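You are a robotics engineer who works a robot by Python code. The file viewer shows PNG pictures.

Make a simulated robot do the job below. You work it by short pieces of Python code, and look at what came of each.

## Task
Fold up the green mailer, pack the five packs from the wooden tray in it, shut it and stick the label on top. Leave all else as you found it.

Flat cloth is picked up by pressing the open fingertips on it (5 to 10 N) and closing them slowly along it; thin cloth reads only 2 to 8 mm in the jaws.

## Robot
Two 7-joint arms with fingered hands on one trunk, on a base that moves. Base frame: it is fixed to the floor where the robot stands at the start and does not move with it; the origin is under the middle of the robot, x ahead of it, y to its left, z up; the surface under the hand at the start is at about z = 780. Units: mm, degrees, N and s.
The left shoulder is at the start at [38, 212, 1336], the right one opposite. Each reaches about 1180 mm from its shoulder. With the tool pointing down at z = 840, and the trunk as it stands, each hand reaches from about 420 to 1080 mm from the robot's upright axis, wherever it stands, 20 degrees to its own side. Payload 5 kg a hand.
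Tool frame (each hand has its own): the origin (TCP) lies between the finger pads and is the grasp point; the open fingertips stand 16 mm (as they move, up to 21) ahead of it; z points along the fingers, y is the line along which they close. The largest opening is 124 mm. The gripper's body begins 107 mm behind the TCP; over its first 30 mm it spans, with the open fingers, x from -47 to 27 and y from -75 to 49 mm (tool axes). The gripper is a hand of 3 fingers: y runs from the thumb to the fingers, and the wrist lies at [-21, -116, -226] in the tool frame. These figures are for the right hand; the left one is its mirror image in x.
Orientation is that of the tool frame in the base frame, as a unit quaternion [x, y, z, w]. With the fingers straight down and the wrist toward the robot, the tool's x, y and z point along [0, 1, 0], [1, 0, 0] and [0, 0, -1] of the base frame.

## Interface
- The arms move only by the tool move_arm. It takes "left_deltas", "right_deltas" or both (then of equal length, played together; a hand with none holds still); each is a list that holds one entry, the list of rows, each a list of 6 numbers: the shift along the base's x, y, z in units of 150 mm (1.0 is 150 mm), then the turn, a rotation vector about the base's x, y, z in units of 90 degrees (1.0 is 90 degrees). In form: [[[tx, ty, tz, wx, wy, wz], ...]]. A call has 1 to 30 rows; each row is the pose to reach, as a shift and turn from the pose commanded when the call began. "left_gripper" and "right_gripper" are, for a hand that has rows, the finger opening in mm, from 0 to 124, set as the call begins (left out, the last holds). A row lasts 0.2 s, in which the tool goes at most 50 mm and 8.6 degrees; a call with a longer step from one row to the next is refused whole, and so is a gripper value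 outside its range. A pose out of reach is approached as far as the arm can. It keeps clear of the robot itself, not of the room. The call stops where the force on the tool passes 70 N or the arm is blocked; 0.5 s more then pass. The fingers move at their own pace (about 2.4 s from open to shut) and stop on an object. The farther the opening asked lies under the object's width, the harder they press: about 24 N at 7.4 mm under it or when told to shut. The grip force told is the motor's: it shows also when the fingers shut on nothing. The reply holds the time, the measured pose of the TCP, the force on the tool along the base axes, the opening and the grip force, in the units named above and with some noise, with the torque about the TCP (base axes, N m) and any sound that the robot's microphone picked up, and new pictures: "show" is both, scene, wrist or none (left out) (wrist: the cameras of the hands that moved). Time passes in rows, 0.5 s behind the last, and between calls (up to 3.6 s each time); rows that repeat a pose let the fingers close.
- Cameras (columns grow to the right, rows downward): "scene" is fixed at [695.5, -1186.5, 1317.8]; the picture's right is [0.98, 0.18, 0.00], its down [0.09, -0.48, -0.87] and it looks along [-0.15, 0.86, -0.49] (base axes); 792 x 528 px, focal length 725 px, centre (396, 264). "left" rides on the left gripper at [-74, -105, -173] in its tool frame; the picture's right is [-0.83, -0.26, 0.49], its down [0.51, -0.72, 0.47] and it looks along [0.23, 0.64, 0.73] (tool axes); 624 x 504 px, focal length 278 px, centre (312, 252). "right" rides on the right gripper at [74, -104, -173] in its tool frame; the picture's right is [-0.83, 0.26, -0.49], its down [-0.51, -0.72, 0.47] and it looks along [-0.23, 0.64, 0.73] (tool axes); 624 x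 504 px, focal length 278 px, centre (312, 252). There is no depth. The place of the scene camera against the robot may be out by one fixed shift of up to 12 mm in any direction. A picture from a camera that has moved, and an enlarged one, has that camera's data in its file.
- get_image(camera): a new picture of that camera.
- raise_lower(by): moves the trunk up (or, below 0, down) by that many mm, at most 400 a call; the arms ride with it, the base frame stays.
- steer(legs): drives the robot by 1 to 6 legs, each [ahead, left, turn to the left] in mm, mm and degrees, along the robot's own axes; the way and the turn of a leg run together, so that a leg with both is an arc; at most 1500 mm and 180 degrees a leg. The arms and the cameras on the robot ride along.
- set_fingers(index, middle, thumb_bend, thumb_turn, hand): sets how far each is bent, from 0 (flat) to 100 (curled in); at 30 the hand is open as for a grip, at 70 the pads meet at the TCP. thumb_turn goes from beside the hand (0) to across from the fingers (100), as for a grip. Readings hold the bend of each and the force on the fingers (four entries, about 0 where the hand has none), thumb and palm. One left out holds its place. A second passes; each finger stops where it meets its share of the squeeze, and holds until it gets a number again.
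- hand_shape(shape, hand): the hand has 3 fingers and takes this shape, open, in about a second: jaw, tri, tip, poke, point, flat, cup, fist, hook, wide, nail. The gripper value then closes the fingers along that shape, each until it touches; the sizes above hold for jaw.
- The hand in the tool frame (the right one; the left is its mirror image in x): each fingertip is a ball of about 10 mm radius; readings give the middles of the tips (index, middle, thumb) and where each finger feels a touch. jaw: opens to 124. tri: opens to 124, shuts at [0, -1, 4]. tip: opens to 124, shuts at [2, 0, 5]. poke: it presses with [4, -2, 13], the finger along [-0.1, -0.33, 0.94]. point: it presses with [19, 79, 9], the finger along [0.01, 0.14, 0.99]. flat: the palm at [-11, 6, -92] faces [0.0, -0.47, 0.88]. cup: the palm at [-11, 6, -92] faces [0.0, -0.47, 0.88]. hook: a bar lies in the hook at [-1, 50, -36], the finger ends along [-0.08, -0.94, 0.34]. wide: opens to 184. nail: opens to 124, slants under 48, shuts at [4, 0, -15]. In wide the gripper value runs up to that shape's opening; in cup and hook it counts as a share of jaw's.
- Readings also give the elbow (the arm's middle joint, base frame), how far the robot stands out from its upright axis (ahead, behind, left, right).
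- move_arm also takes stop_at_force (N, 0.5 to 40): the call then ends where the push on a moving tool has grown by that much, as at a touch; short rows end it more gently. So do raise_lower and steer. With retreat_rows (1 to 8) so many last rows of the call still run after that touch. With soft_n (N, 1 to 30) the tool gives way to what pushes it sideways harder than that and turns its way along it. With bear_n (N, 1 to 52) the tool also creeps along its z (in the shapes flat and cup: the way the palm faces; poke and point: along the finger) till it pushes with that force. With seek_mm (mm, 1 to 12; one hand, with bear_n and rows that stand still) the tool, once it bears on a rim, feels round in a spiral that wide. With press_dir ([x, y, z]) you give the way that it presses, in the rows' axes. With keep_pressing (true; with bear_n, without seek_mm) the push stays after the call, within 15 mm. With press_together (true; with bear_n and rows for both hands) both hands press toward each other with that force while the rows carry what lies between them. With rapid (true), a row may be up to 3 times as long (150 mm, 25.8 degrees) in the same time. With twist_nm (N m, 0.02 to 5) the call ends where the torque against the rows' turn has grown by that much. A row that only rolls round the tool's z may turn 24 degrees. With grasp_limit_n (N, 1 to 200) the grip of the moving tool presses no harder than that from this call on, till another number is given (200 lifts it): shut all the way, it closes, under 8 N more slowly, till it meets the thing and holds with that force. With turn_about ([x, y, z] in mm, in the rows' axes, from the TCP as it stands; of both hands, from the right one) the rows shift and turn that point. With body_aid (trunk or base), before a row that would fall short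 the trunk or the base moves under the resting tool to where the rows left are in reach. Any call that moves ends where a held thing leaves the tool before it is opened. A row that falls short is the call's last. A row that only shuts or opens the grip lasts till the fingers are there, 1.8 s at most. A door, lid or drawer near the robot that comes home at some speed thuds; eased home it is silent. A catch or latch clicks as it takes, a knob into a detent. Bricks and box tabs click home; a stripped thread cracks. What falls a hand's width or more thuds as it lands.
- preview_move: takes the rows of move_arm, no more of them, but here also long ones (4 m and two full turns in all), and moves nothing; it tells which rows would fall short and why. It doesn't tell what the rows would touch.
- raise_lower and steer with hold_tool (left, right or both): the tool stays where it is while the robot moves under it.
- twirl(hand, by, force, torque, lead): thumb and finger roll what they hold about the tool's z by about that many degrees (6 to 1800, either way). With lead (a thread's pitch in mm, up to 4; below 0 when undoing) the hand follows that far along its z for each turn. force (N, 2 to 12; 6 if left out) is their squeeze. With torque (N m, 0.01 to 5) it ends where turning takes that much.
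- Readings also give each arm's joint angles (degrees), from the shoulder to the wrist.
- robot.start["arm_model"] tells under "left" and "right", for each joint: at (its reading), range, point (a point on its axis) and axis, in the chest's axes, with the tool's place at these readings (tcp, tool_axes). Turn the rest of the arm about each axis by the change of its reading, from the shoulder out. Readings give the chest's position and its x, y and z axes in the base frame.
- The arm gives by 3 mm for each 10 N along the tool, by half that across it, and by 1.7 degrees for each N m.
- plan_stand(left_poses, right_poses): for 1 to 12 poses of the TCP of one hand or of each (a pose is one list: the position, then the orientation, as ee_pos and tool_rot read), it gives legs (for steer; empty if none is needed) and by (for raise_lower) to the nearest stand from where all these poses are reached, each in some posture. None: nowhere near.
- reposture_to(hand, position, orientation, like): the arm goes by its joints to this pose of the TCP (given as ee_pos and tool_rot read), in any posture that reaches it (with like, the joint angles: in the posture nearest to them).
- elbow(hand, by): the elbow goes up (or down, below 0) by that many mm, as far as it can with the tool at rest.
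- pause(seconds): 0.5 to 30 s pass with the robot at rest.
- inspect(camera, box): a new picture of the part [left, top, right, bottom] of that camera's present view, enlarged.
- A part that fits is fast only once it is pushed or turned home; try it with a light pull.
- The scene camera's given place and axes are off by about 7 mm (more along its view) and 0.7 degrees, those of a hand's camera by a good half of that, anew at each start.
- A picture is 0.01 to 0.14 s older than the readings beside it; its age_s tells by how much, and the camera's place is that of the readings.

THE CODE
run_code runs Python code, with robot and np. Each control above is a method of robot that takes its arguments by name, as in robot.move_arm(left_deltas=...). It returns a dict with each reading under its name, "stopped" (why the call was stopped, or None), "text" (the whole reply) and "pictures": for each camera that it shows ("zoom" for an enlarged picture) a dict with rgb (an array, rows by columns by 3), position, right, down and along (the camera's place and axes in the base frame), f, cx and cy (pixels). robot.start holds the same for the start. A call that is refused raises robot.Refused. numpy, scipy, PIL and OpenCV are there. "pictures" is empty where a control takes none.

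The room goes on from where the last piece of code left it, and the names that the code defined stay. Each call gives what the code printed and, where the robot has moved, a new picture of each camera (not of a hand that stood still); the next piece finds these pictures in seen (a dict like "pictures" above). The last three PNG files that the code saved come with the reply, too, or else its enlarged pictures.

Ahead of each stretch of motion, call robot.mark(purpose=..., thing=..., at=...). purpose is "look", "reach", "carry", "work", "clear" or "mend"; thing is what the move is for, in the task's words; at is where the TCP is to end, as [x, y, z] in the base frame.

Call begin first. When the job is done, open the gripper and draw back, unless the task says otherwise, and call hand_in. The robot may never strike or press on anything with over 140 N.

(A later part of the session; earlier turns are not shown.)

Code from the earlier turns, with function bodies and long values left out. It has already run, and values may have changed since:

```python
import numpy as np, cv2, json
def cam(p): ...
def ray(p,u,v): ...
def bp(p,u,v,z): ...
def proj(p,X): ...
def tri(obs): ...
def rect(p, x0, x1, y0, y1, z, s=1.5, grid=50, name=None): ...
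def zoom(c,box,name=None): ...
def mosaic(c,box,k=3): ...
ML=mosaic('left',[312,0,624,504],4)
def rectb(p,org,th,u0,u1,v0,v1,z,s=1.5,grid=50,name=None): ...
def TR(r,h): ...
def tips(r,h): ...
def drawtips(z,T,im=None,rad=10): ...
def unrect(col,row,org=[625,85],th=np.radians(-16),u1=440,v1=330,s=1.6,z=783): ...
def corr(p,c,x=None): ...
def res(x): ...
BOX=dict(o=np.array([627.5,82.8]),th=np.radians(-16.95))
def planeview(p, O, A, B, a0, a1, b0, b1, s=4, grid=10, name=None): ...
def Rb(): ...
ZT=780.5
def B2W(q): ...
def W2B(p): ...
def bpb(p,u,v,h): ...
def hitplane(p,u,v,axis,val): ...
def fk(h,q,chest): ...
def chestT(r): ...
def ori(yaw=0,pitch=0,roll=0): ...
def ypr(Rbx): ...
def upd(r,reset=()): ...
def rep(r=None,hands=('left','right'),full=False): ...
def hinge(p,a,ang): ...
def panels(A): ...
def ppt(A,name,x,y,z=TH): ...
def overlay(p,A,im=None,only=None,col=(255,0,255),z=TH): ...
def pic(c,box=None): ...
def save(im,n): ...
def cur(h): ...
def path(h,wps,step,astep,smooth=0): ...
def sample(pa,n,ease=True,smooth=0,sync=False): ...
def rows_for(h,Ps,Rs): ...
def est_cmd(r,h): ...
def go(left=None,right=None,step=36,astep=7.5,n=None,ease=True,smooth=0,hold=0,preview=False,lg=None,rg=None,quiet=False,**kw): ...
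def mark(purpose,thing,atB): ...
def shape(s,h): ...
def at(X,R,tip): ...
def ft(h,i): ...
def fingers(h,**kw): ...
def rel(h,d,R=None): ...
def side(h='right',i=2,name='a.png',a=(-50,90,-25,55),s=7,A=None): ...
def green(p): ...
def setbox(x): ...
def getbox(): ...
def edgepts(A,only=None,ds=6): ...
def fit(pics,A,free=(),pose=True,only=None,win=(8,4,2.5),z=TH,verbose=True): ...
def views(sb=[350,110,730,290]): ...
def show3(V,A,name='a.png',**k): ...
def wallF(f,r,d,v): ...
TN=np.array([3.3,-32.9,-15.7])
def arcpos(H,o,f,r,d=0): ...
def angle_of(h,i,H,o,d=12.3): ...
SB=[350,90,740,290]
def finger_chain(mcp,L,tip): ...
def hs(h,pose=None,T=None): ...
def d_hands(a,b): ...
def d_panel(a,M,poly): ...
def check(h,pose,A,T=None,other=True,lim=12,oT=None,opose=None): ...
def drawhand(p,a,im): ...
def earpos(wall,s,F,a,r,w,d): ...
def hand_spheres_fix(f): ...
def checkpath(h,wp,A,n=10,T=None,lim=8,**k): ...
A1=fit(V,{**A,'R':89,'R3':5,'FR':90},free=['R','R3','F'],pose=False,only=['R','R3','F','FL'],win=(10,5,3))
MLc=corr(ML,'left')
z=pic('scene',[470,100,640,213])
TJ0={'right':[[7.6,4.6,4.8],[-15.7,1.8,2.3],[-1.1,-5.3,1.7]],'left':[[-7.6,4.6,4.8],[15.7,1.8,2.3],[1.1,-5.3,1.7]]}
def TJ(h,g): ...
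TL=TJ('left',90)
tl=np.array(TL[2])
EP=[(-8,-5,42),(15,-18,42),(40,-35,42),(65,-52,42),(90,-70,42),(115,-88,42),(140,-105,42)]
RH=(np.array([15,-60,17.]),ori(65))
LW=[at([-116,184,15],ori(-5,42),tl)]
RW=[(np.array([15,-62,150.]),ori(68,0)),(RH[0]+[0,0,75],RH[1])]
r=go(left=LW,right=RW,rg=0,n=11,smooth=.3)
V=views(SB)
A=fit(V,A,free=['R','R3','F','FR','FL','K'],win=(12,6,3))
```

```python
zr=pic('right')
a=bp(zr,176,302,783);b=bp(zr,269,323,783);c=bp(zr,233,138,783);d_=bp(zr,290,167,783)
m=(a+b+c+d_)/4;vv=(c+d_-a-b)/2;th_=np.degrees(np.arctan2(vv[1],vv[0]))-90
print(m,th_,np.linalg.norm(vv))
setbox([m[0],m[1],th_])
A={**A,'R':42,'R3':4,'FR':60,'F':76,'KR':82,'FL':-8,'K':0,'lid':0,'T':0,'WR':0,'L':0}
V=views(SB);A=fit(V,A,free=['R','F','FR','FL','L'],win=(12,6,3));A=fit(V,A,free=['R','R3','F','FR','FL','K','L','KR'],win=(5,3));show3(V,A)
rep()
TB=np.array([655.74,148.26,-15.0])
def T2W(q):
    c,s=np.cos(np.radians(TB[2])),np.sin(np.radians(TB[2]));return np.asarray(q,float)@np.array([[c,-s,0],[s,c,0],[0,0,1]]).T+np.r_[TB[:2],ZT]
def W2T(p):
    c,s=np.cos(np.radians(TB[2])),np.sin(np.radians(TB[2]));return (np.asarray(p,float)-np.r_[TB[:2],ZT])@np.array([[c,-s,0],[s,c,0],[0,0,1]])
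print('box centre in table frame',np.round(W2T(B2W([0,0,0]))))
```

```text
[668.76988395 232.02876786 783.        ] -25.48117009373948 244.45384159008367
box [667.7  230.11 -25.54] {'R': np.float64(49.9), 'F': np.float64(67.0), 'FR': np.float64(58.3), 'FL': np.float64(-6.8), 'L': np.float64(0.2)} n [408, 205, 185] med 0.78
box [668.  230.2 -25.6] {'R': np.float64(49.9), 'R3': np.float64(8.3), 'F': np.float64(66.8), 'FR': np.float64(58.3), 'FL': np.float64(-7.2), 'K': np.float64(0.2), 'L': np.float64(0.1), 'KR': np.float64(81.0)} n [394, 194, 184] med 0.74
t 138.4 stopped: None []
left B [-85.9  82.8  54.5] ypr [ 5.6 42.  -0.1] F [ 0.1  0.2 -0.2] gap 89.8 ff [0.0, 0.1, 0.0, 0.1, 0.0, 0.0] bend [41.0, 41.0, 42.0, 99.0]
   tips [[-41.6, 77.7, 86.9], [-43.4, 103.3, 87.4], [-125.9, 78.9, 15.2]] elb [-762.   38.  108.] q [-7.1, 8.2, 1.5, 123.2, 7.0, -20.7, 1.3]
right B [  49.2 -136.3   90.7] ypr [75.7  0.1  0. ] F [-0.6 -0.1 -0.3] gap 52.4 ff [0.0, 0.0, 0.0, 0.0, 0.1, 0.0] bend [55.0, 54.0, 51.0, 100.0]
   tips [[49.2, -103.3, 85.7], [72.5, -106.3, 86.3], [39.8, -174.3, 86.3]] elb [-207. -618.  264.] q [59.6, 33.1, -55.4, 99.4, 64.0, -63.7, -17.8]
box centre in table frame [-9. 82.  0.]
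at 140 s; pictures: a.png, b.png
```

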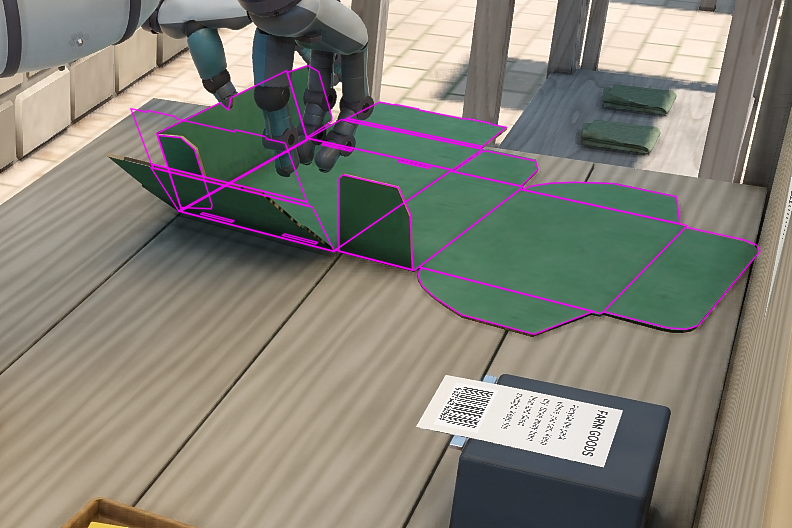

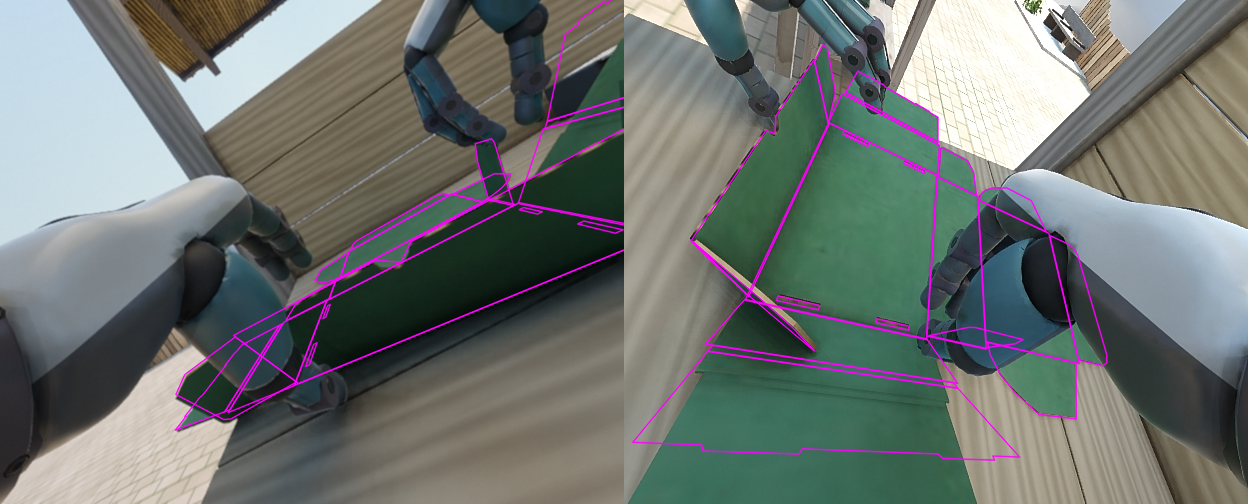

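```python
A['R']=39;A['R3']=4
tl=ft('left',2);TL=r['left_fingertips']
LW=[at([-134,100,22],ori(3,42),tl),at([-130,170,21],ori(-3,42),tl),at([-118,184,16],ori(-5,42),tl)]
RW=[(np.array([30,-85,92.]),ori(70)),(np.array([15,-60,65.]),ori(65)),(np.array([15,-60,21.]),ori(65))]
checkpath('left',LW,A,n=8,lim=5,other=False);print();checkpath('right',RW,A,n=8,T=TJ0['right'],other=False)
for a,yw,pt in EP:
    ps=at(earpos('F',1,72,a,19,58,12.2),ori(yw,pt),tl);print(a,np.round(ps[0]),check('left',ps,{**A,'F':72,'FL':a},T=TL,oT=TJ0['right'],opose=RH))
```

```text
7 [ 15. -60.  21.] [('base', 3.8, 'index3'), ('table', 6.2, 'index3')]
-8 [-69. 178.  52.] [('FL', 0.5, 'thumb3'), ('table', 2.5, 'thumb3')]
15 [-49. 172.  60.] [('FL', 0.5, 'thumb3'), ('L', 7.4, 'thumb3'), ('table', 9.8, 'thumb3')]
40 [-30. 155.  67.] [('FL', 0.5, 'thumb3')]
65 [-20. 129.  73.] [('FL', 0.5, 'thumb3')]
90 [-21. 100.  76.] [('FL', 0.5, 'thumb3')]
115 [-34.  72.  76.] [('FL', 0.5, 'thumb3'), ('hand', 34.2, 'middle3', 'index1')]
140 [-56.  50.  73.] [('FL', 0.5, 'thumb3'), ('hand', 47.0, 'middle2', 'palm')]
at 140 s; pictures: none, as the robot has not moved
```

```python
mark('reach','green mailer: hold its floor down',[15,-60,17])
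r=go(left=LW,right=RW,n=8,smooth=.3)
r=go(right=[rel('right',[0,0,0])],n=5,bear_n=20,keep_pressing=True)
V=views(SB);A=fit(V,A,free=['F','FL'],win=(5,3))
mark('work','green mailer: fold the front left ear',[-56,50,73])
wp=[at(earpos('F',1,72,a,19,58,12.2),ori(yw,pt),tl) for a,yw,pt in EP]
r=go(left=wp[:4],n=12,stop_at_force=6,ease=False,smooth=.1)
V=views(SB);A1=fit(V,{**A,'FL':65},free=['FL','F'],pose=False,only=['FR','F','FL'],win=(12,6,3));show3(V,A1)
```

```text
t 141.9 stopped: None []
left B [-80.4 180.6  55.5] ypr [-4.9 41.9  0.4] F [ 0.5 -0.1 -0.2] gap 89.8 ff [0.0, 0.0, 0.0, 0.0, 0.1, 0.0] bend [41.0, 41.0, 42.0, 99.0]
   tips [[-37.7, 167.5, 87.8], [-34.9, 193.0, 88.4], [-120.5, 184.0, 16.3]] elb [-754.  250.  179.] q [-6.3, 35.4, 0.4, 115.9, 25.1, -10.4, 7.4]
right B [ 13.1 -59.4  20.4] ypr [65.4  0.5  0.3] F [-0.1 -0.6  0.6] gap 0.0 ff [0.0, 0.0, 0.0, 0.1, 0.0, 0.0] bend [71.0, 72.0, 71.0, 100.0]
   tips [[5.8, -50.6, 15.5], [27.2, -64.5, 16.9], [11.7, -63.7, 18.5]] elb [-228. -564.  219.] q [54.4, 25.8, -59.3, 98.0, 46.1, -59.4, -0.7]
TEXT: ["left joints allow a turn about the tool's z of: [260.0, -30.0]", "right joints allow a turn about the tool's z of: [140.0, -180.0]"]
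!! off target right [ -2.1   1.4 -10.4]
t 143.2 stopped: None []
right B [ 13.1 -59.   16.8] ypr [65.3  0.6  0.3] F [ 1.3 -2.6 20.7] gap 0.0 ff [0.0, 0.1, 0.1, 0.0, 0.0, 0.0] bend [71.0, 72.0, 71.0, 100.0]
   tips [[5.9, -50.3, 11.9], [27.2, -64.2, 13.3], [11.8, -63.4, 14.8]] elb [-229. -564.  216.] q [54.3, 25.5, -59.3, 97.4, 46.1, -59.0, -1.0]
TEXT: ["right joints allow a turn about the tool's z of: [140.0, -180.0]"]
box [667.87 229.71 -25.64] {'F': np.float64(67.5), 'FL': np.float64(-7.0)} n [348, 178, 115] med 0.73
t 147.8 stopped: None []
left B [-20.2 129.1  75. ] ypr [-51.9  42.1   0. ] F [0.  0.7 0.5] gap 87.8 ff [0.1, 0.0, 0.0, 0.0, 0.8, 0.0] bend [41.0, 41.0, 42.0, 99.0]
   tips [[-0.8, 89.0, 107.5], [19.9, 104.4, 107.9], [-45.0, 160.7, 35.7]] elb [-511.  434.  393.] q [56.0, 66.6, -74.2, 92.9, 3.9, 34.2, 53.0]
TEXT: ["left joints allow a turn about the tool's z of: [250.0, -170.0]"]
box [667.87 229.71 -25.64] {'FL': np.float64(61.4), 'F': np.float64(69.3)} n [72, 86, 55] med 0.86
at 148 s; pictures: scene, right, left, a.png, b.png
```

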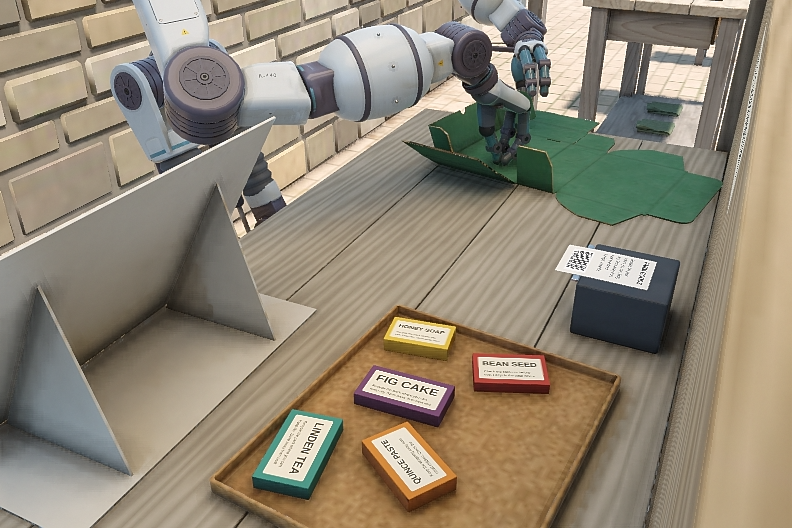

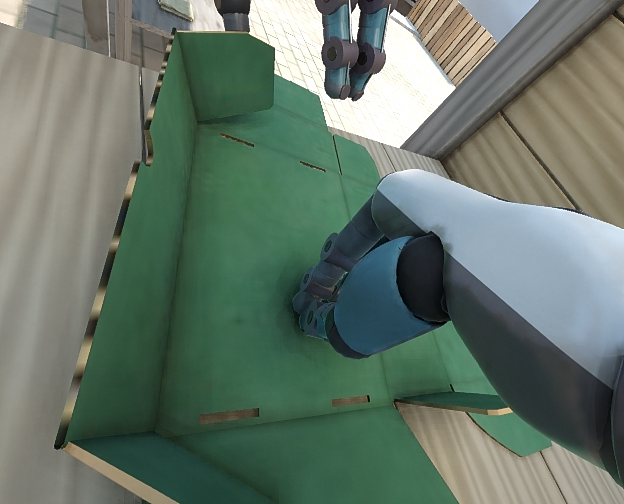

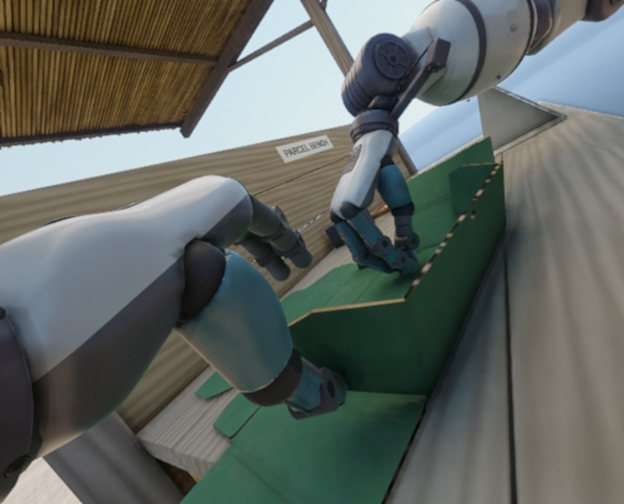

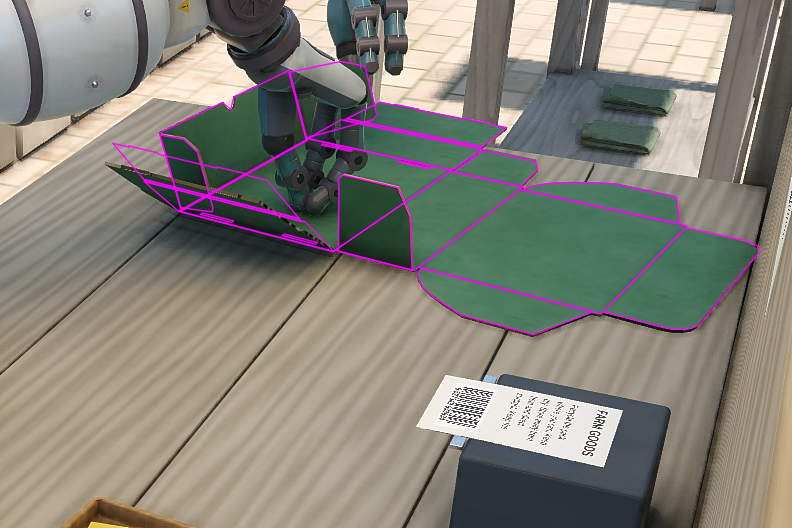

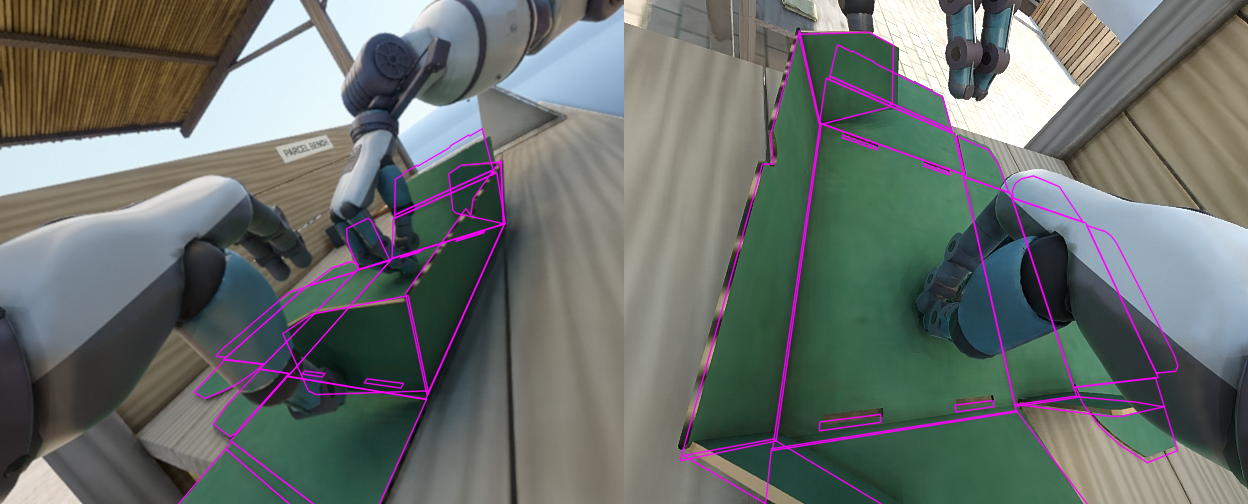

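```python
A['R']=33
EP2=[(80,-63,42),(95,-74,42),(110,-85,42),(125,-95,42),(138,-103,42),(150,-108,42)]
wp=[at(earpos('F',1,68,a,19,58,12.2),ori(yw,pt),tl) for a,yw,pt in EP2]
print(check('left',wp[-1],{**A,'F':66,'FL':148}),check('left',wp[-3],{**A,'F':66,'FL':125}))
go(left=wp,n=11,smooth=.1,preview=True)
r=go(left=wp,n=11,smooth=.1)
V=views(SB);A1=fit(V,{**A,'FL':148},free=['FL','F'],pose=False,only=['FR','F','FL'],win=(12,6,3));show3(V,A1)
```

```text
[('FL', -1.0, 'thumb3')] [('FL', 0.9, 'thumb3'), ('hand', 35.0, 'middle3', 'index1')]
11 rows: every row is in reach
left fingertips at the last pose, as now bent (base frame): [[589.0, 272.0, 886.0], [607.0, 254.0, 887.0], [653.0, 326.0, 813.0]]
t 150.7 stopped: None []
left B [-67.8  42.7  74.4] ypr [-1.08e+02  4.18e+01 -1.00e-01] F [-0.3  0.8 -0.7] gap 87.2 ff [0.0, 0.1, 0.0, 0.0, 0.6, 0.1] bend [41.0, 41.0, 43.0, 99.0]
   tips [[-90.3, 4.1, 106.7], [-66.0, -4.5, 107.1], [-55.9, 79.9, 36.3]] elb [-350.  356.  376.] q [75.3, 47.4, -89.7, 71.9, -23.1, 83.4, 63.2]
TEXT: ["left joints allow a turn about the tool's z of: [250.0, -110.0]"]
box [667.87 229.71 -25.64] {'FL': np.float64(150.1), 'F': np.float64(67.1)} n [62, 58, 52] med 0.5
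at 151 s; pictures: scene, left, a.png, b.png
```

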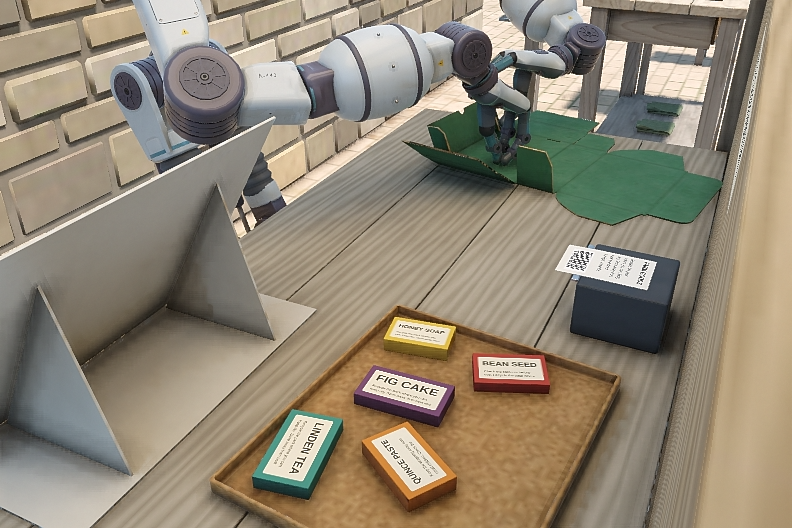

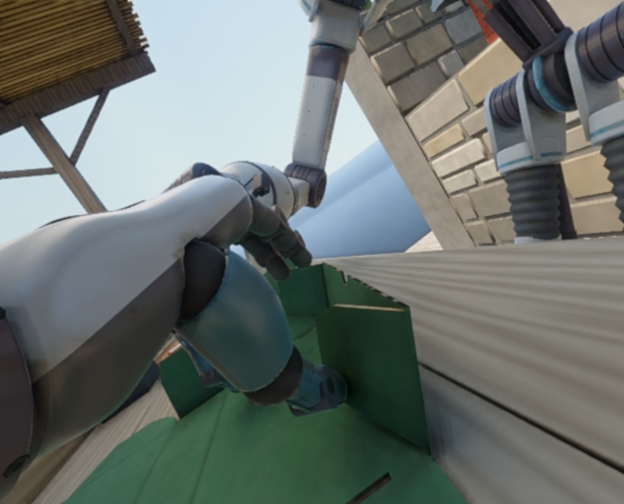

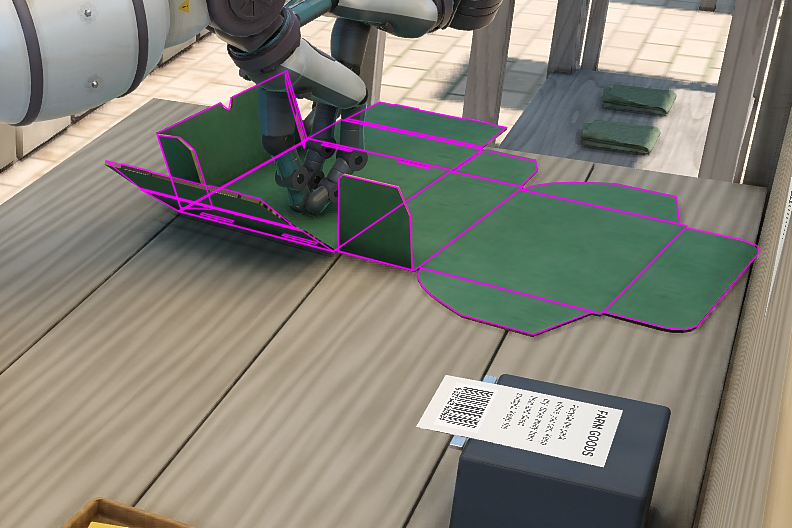

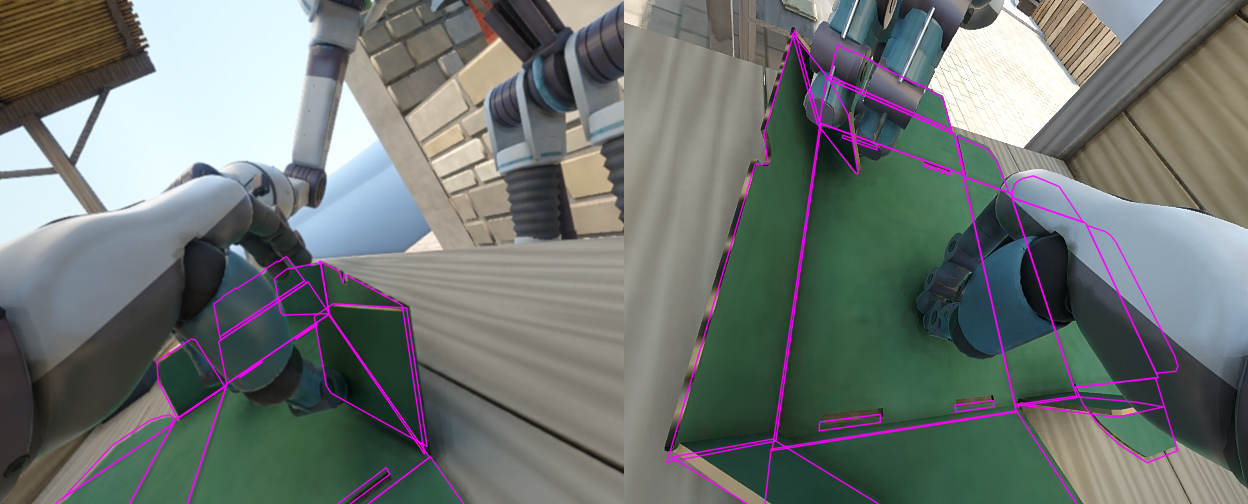

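```python
A['FL']=77;A['F']=68
H=np.array([10,129.3,1.2]);o=[0,1,0]
wp=[at([-36,105,37],ori(-100,42),tl),at([-26,160,38],ori(-92,44),tl),at([-5,240,42],ori(-88,50),tl),at([8,312,28],ori(-88,58),tl),at([10,314,-18],ori(-88,60),tl),at([10,282,-27],ori(-88,60),tl)]
wp2=[at(arcpos(H,o,f,r_,d),ori(-88,pt),tl) for f,r_,d,pt in((0,149,19,60),(10,148,17,60),(20,147,14,58),(30,147,12.5,56),(42,147,12.3,53),(54,147,12.3,50),(66,147,12.3,46),(78,147,12.3,42),(91,147,12.3,40))]
checkpath('left',wp,A,n=12,lim=6)
for w,f in zip(wp2,(0,10,20,30,42,54,66,78,88)): print(f,check('left',w,{**A,'L':f,'L3':5 if f>10 else 0,'FL':77 if f<70 else 90}))
go(left=wp+wp2,n=30,preview=True,smooth=.2)
```

```text
0 [-49.  60.  75.] [('FL', -3.3, 'thumb1'), ('hand', 41.7, 'middle3', 'index1')]
1 [-38.  84.  77.] [('FL', -11.8, 'thumb2'), ('hand', 47.1, 'middle3', 'index1')]
2 [-30. 111.  78.] [('FL', -3.9, 'thumb3')]
9 [ 10. 286.  56.] [('table', -2.9, 'thumb3')]
10 [ 11. 283.  30.] [('table', -28.4, 'thumb3')]
11 [ 11. 256.  23.] [('L3', 2.9, 'thumb2'), ('table', -36.2, 'thumb3')]
0 [('L3', -5.7, 'thumb2'), ('table', -27.0, 'thumb3')]
10 [('L3', -4.3, 'thumb3'), ('table', 1.0, 'thumb3')]
20 [('L3', 0.4, 'thumb2')]
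30 [('L3', 1.5, 'thumb3')]
42 [('L3', 3.7, 'thumb3')]
54 [('L3', 4.5, 'thumb3')]
66 [('L3', 4.5, 'thumb3')]
78 [('L3', 4.6, 'thumb3')]
88 [('L3', -2.9, 'thumb3')]
30 rows: left hand would fall short: row 13, 14, 15, 16, 17, 18, 19 (row 13: joint 6 at its end (1 is at the shoulder); short by 17.0 mm and 2.0 degrees; another posture of the arm reaches the last pose; with body_aid the robot looks for a place from which the rows are in reach)
left fingertips at the last pose, as now bent (base frame): [[694.0, 275.0, 998.0], [716.0, 264.0, 999.0], [736.0, 349.0, 929.0]]
at 151 s; pictures: scene
```

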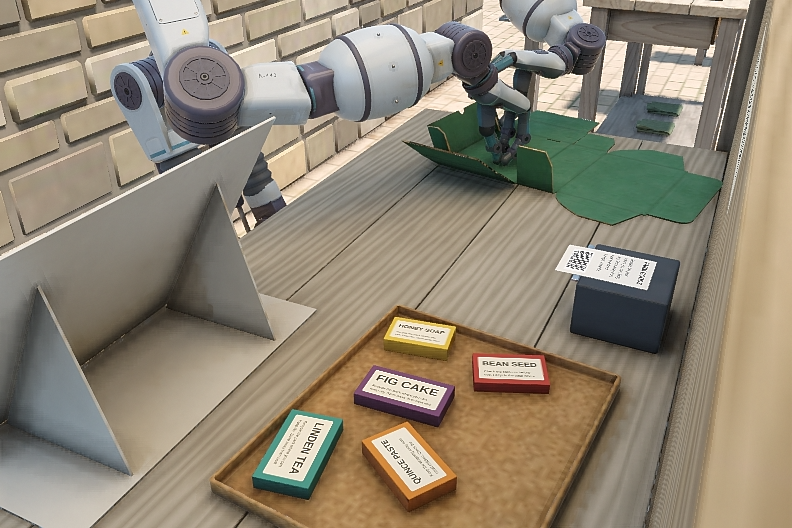

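```python
wp=[at([-36,105,37],ori(-98,42),tl),at([-26,160,38],ori(-85,44),tl),at([-8,240,42],ori(-70,50),tl),at([0,312,28],ori(-60,58),tl),at([2,314,-18],ori(-58,62),tl),at([12,280,-27],ori(-58,62),tl)]
wp2=[at(arcpos(H,o,f,r_,d),ori(yw,pt),tl) for f,r_,d,pt,yw in((0,149,19,62,-58),(10,148,17,62,-58),(20,147,14,60,-60),(30,147,12.5,57,-62),(42,147,12.3,53,-66),(54,147,12.3,50,-70),(66,147,12.3,46,-74),(78,147,12.3,42,-78),(92,147,12.3,38,-80))]
for w,f in zip(wp2,(0,10,20,30,42,54,66,78,88)): print(f,check('left',w,{**A,'L':f,'L3':5 if f>10 else 0,'FL':77 if f<70 else 90}))
pv=go(left=wp+wp2,n=30,preview=True,smooth=.2)
if 'every row' in pv['text']:
    mark('reach','green mailer: left side wall',wp[-1][0])
    r=go(left=wp,n=16,smooth=.4)
    mark('work','green mailer: raise the left side wall',wp2[-1][0])
    r=go(left=wp2[:4],n=8,smooth=.1)
    V=views(SB);A1=fit(V,{**A,'L':29,'L3':4},free=['L','L3'],pose=False,only=['L','L3'],win=(12,6,3));show3(V,A1)
```

```text
0 [('L3', -8.2, 'thumb2'), ('table', -26.9, 'thumb3')]
10 [('L3', -6.6, 'thumb2'), ('table', 1.0, 'thumb3')]
20 [('L3', -1.5, 'thumb2')]
30 [('L3', 0.2, 'thumb2')]
42 [('L3', 2.7, 'thumb3')]
54 [('L3', 4.5, 'thumb3')]
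66 [('L3', 4.5, 'thumb3')]
78 [('L3', 4.6, 'thumb3')]
88 [('L3', -5.5, 'thumb3')]
30 rows: every row is in reach
left fingertips at the last pose, as now bent (base frame): [[703.0, 265.0, 995.0], [727.0, 258.0, 996.0], [735.0, 347.0, 930.0]]
t 154.4 stopped: None []
left B [ 25.8 258.8  24.4] ypr [-57.6  61.9  -0.2] F [-0.2  0.6  0.5] gap 92.4 ff [0.1, 0.0, 0.0, 0.1, 0.0, 0.1] bend [41.0, 41.0, 40.0, 99.0]
   tips [[33.9, 228.5, 69.7], [55.9, 241.8, 70.3], [13.6, 277.8, -26.8]] elb [-419.  352.  296.] q [56.5, 47.5, -71.6, 42.3, 9.2, 83.1, 50.9]
TEXT: ["left joints allow a turn about the tool's z of: [360.0, -280.0]"]
t 156.5 stopped: None []
left B [ 25.2 236.9 111.8] ypr [-61.8  57.    0. ] F [-0.9  1.  -0.4] gap 92.2 ff [0.0, 0.1, 0.0, 0.0, 1.2, 0.0] bend [41.0, 41.0, 40.0, 99.0]
   tips [[32.9, 202.7, 154.4], [55.8, 214.4, 155.0], [11.8, 260.3, 62.9]] elb [-449.  405.  365.] q [61.9, 58.0, -74.1, 62.4, 5.5, 71.8, 56.6]
TEXT: ["left joints allow a turn about the tool's z of: [360.0, -260.0]"]
box [667.87 229.71 -25.64] {'L': np.float64(21.9), 'L3': np.float64(21.6)} n [54, 45, 41] med 0.72
at 156 s; pictures: scene, left, a.png, b.png
```

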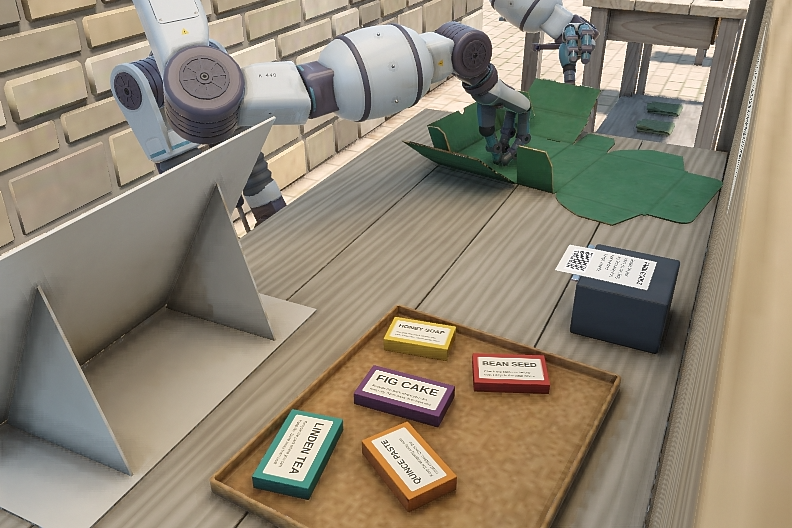

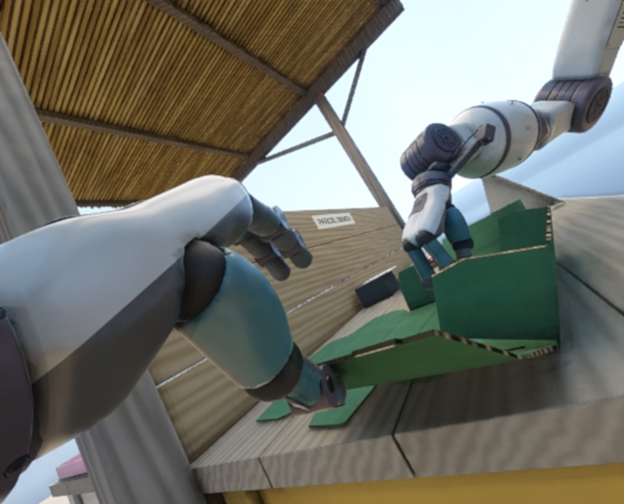

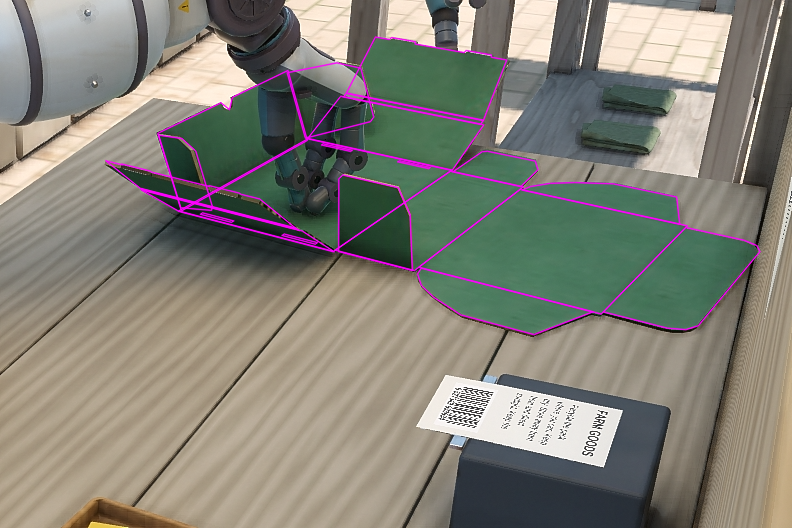

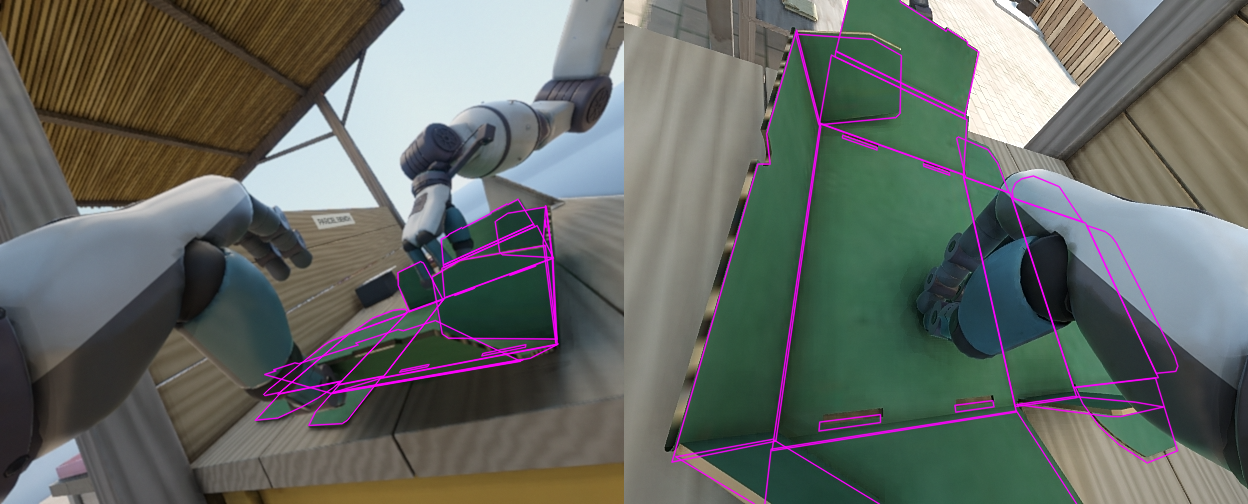

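```python
wp3=[at(arcpos(H,o,f,r_,d),ori(yw,pt),tl) for f,r_,d,pt,yw in((42,144,12.3,53,-66),(54,141,12.3,50,-70),(66,139,12.3,46,-74),(78,138,12.3,42,-78),(88,138,12.3,39,-80),(96,138,12.3,36,-82))]
print(check('left',wp3[-1],{**A,'L':89,'L3':15,'FL':90}))
r=go(left=wp3,n=12,smooth=.1)
V=views(SB);A1=fit(V,{**A,'L':88,'L3':15,'FL':88},free=['L','L3','F'],pose=False,only=['L','L3','F'],win=(12,6,3));show3(V,A1)
```

```text
[('L3', -3.9, 'thumb3')]
t 159.4 stopped: None []
left B [ 14.5  82.8 175.1] ypr [-81.9  36.    0. ] F [-0.   0.8 -0.3] gap 87.5 ff [0.0, 0.0, 0.1, 0.1, 0.7, 0.0] bend [41.0, 41.0, 43.0, 99.0]
   tips [[11.8, 35.2, 202.7], [37.3, 38.1, 203.1], [8.5, 125.0, 140.7]] elb [-399.  410.  439.] q [81.3, 58.0, -86.2, 83.7, -20.8, 59.7, 78.1]
TEXT: ["left joints allow a turn about the tool's z of: [280.0, -80.0]"]
box [667.87 229.71 -25.64] {'L': np.float64(90.5), 'L3': np.float64(13.4), 'F': np.float64(66.8)} n [93, 46, 82] med 0.65
at 159 s; pictures: scene, left, a.png, b.png
```

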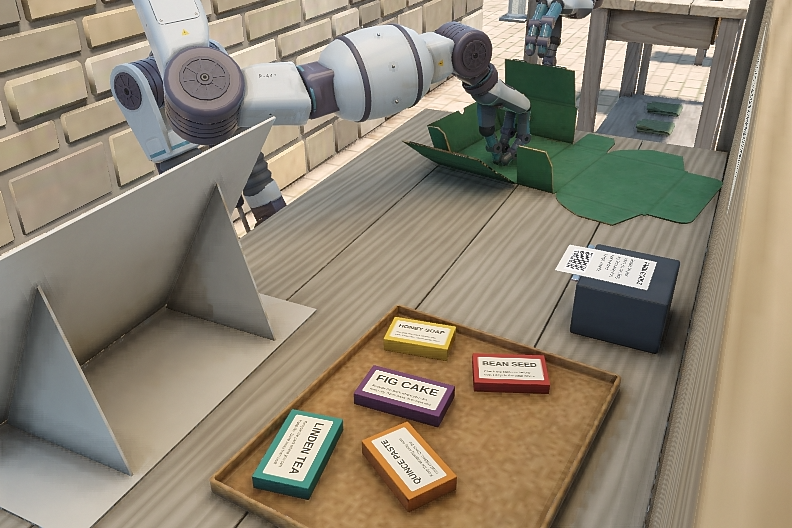

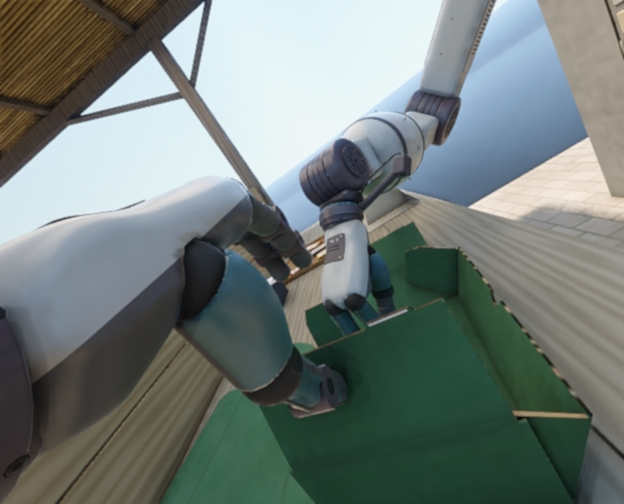

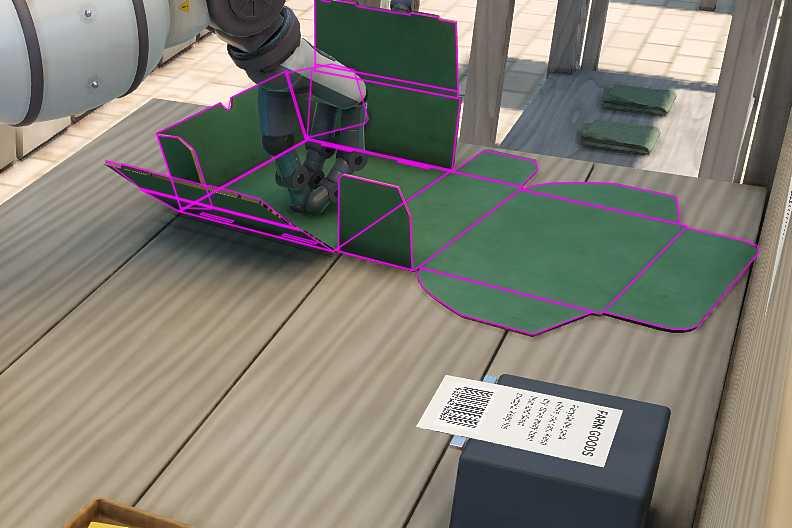

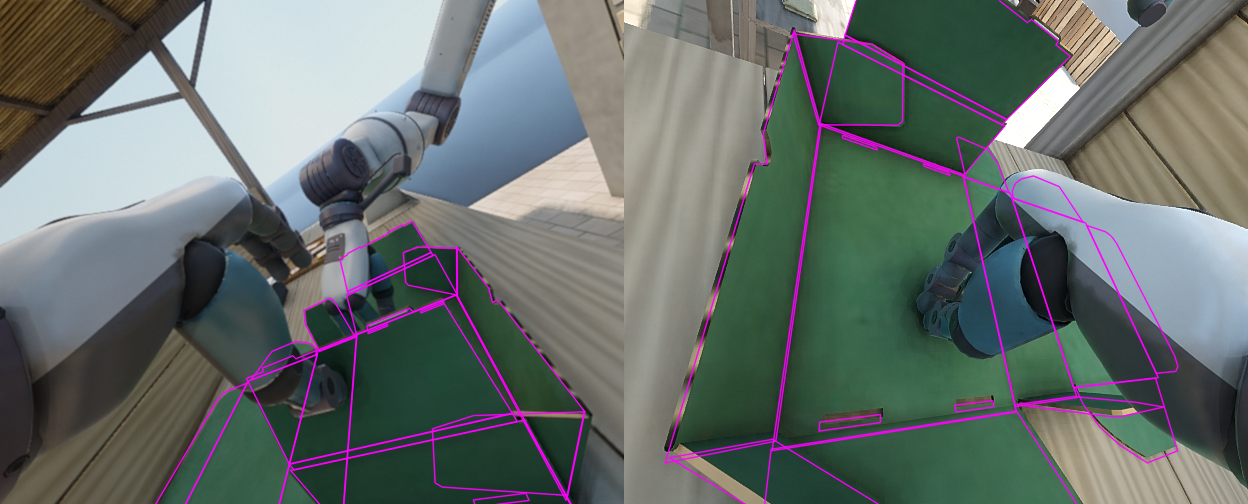

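```python
A['L']=36;A['L3']=5
mark('reach','green mailer: back left ear',[121,186,0])
def Hu(u): return np.array([u,129.3,1.2])
wp=[at(arcpos(Hu(22),o,80,139,12.3),ori(-82,34),tl),at(arcpos(Hu(48),o,62,140,12.3),ori(-82,30),tl),at(arcpos(Hu(85),o,47,142,12.3),ori(-82,24),tl),(np.array([122,195,120.]),ori(-84,12))]
go(left=wp+[at([120,220,13],ori(-88,3),TN*[-1,1,1])],preview=True,smooth=.3)
r=go(left=wp,smooth=.4,n=11)
shape('nail','left')
r=go(left=[(np.array([122,192,55.]),ori(-88,5))],lg=44,n=10)
r=fingers('left',index=93)
V=views(SB);A=fit(V,A,free=['L','L3','F','R','R3','FL','FR'],win=(10,5,3));show3(V,A)
```

```text
10 rows: every row is in reach
left fingertips at the last pose, as now bent (base frame): [[830.0, 298.0, 778.0], [853.0, 287.0, 778.0], [882.0, 394.0, 774.0]]
t 162.0 stopped: None []
left B [120.3 194.1 118.8] ypr [-83.8  12.2   0.2] F [-1.4  0.6 -0.4] gap 91.7 ff [0.0, 0.0, 0.1, 0.0, 0.0, 0.0] bend [41.0, 41.0, 40.0, 99.0]
   tips [[116.8, 139.4, 125.2], [142.4, 141.4, 125.4], [114.7, 247.3, 102.8]] elb [-296.  348.  451.] q [90.8, 44.5, -93.8, 56.1, -38.9, 70.6, 81.9]
TEXT: ["left joints allow a turn about the tool's z of: [280.0, -70.0]"]
t 165.7 stopped: None []
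left B [122.6 190.3  56.3] ypr [-87.8   5.1   0.2] F [-0.2 -0.3  0.3] gap 42.8 ff [0.0, 0.0, 0.0, 0.0, 0.0, 0.1] bend [67.0, 93.0, 47.0, 100.0]
   tips [[121.2, 160.8, 74.2], [135.0, 199.3, 112.2], [118.3, 223.1, 69.7]] elb [-276.  327.  438.] q [89.9, 39.9, -98.4, 52.1, -42.9, 68.9, 78.9]
TEXT: ["left joints allow a turn about the tool's z of: [280.0, -70.0]"]
[91.0, 93.0, 46.0, 100.0] [[-8.0, -14.3, -49.6], [13.2, -5.0, -57.5], [-2.6, -33.2, -16.3]] [0.0, 0.0, 0.1, 0.0, 0.0, 0.1] None
box [669.26 231.72 -25.43] {'L': np.float64(41.7), 'L3': np.float64(0.8), 'F': np.float64(66.8), 'R': np.float64(31.0), 'R3': np.float64(4.4), 'FL': np.float64(74.8), 'FR': np.float64(53.8)} n [415, 248, 154] med 0.68
at 168 s; pictures: scene, left, a.png, b.png
```

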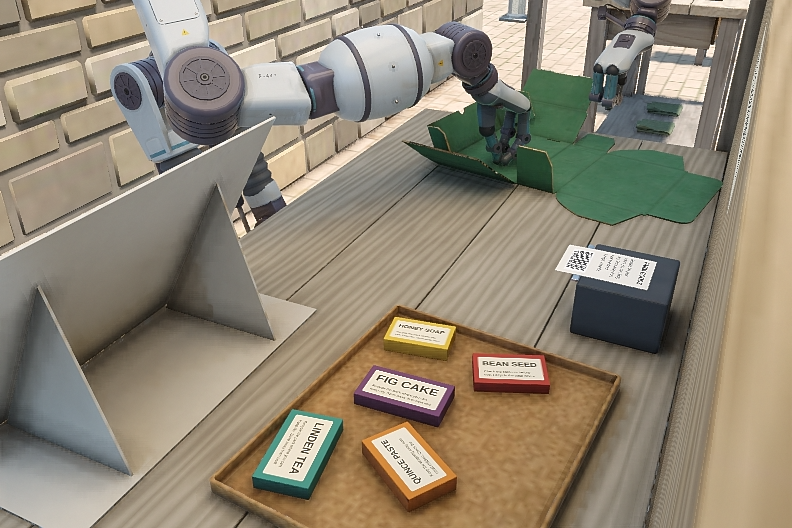

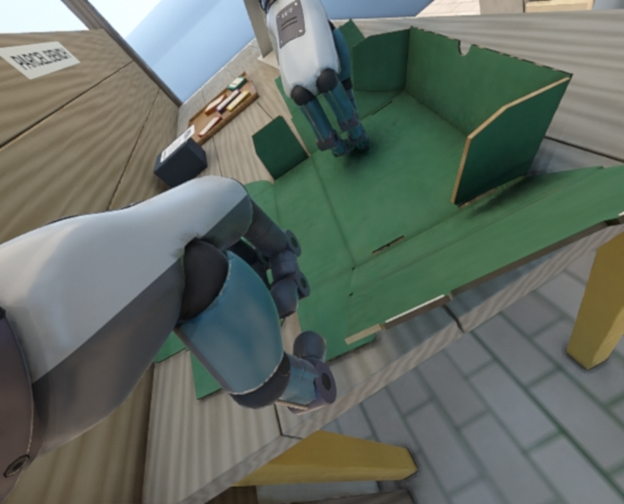

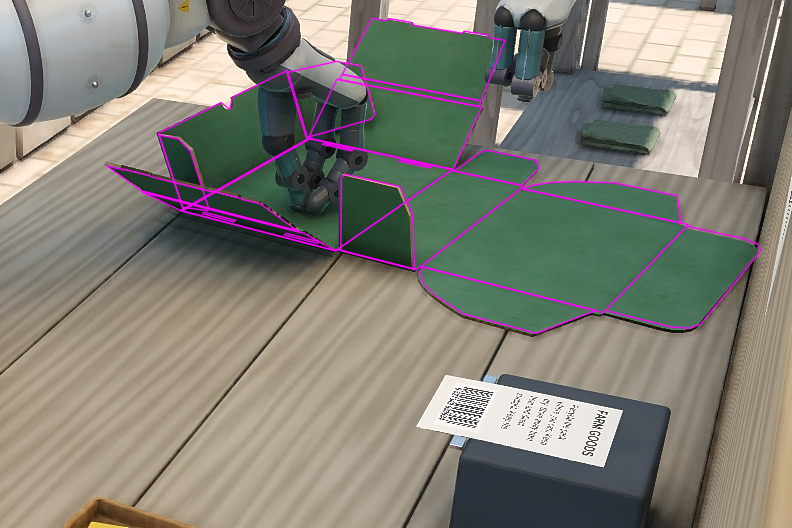

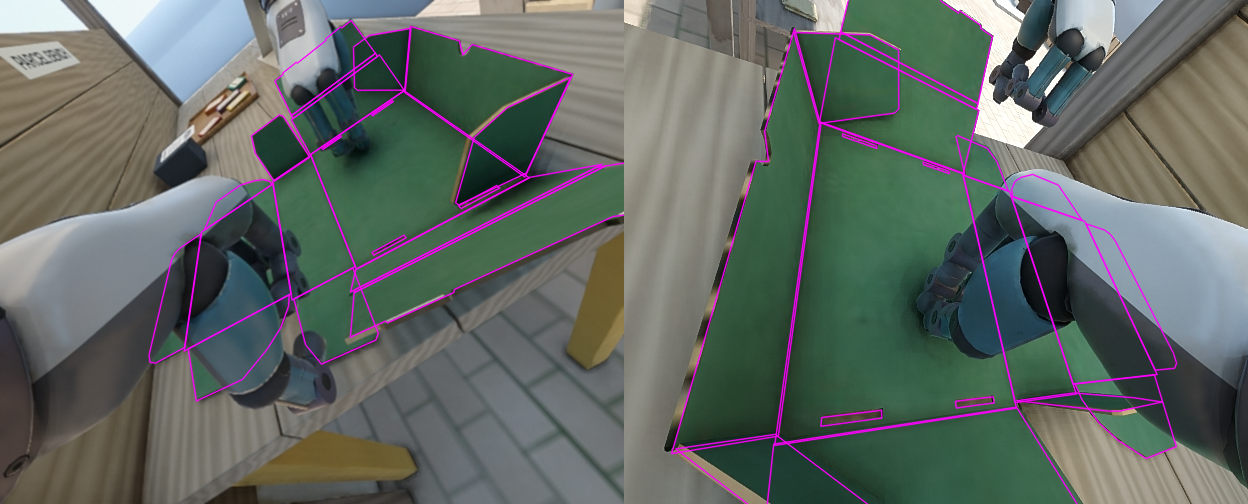

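```python
TT=ft('left',2)
ps=at([124,219,12.5],ori(-90,3),TT);print(check('left',ps,A,lim=15))
r=go(left=[ps],n=5)
mark('work','green mailer: fold the back left ear',[126,172,25])
r=go(left=[rel('left',[0,-13,0])],n=11,ease=False,bear_n=3,press_dir=[0,0,-1],stop_at_force=7)
print(r.get('left_touch'))
notch=ft('left',2)+[0,7.5,8]
p,R=cur('left');n0=p+R@notch;print(n0)
if 198<n0[1]<209 and r['left_finger forces'][4]>3:
    H=np.array([n0[0],125.5,n0[2]]);Rr=n0[1]-125.5
    wp=[at(arcpos(H,[0,1,0],f,Rr),ori(-90,3+13*f/22),notch) for f in np.linspace(0,22,9)]
    r=go(left=wp,n=13,bear_n=7,press_dir=[0,-1,0])
    print(r.get('left_touch'))
zoom('scene',[540,90,672,178],'a.png');
```

```text
[('KL', 7.1, 'thumb3'), ('table', 2.0, 'thumb3')]
t 169.2 stopped: None []
left B [126.9 185.1  -3.7] ypr [-89.9   3.4   0.1] F [ 0.2 -0.2 -0.2] gap 27.2 ff [0.1, 0.0, 0.1, 0.0, 0.0, 0.0] bend [93.0, 93.0, 46.0, 100.0]
   tips [[120.2, 205.2, 49.6], [140.0, 193.5, 53.4], [124.2, 219.2, 10.6]] elb [-250.  283.  406.] q [85.9, 34.3, -98.1, 42.7, -43.6, 70.0, 73.3]
TEXT: ["left joints allow a turn about the tool's z of: [30.0, -70.0]"]
t 171.7 stopped: stopped in row 10 (left hand): the force on the tool changed by as much as was asked; the commanded pose now lies on the row's line, as far along as the tool got []
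left B [126.6 177.7  -3.8] ypr [-89.6   2.9   0.3] F [1.2 2.  0.3] gap 27.7 ff [0.1, 0.0, 0.1, 0.1, 4.0, 0.0] bend [93.0, 93.0, 45.0, 100.0]
   tips [[119.6, 197.2, 49.7], [139.5, 185.6, 53.4], [123.1, 212.8, 10.4]] elb [-251.  287.  405.] q [86.0, 34.6, -98.4, 44.6, -44.3, 68.5, 74.6]
TEXT: ["left joints allow a turn about the tool's z of: [30.0, -70.0]", "stopped in row 10 (left hand): the force on the tool changed by as much as was asked; the commanded pose now lies on the row's line, as far along as the tool got"]
[None, None, [-2.8, -28.5, -7.2]]
[123.03848923 204.60104634   2.72265472]
t 174.8 stopped: None []
left B [127.3 169.   33.3] ypr [-90.   15.9  -0.1] F [0.3 4.9 0.9] gap 27.7 ff [0.1, 0.1, 0.1, 0.0, 7.5, 0.1] bend [93.0, 93.0, 45.0, 100.0]
   tips [[120.8, 200.2, 81.0], [140.6, 189.6, 87.2], [124.1, 206.5, 39.3]] elb [-251.  280.  394.] q [83.8, 33.7, -92.0, 37.8, -35.9, 78.9, 69.0]
TEXT: ["left joints allow a turn about the tool's z of: [20.0, -80.0]"]
[None, None, [-1.5, -26.4, -8.6]]
at 175 s; pictures: scene, left, a.png
```

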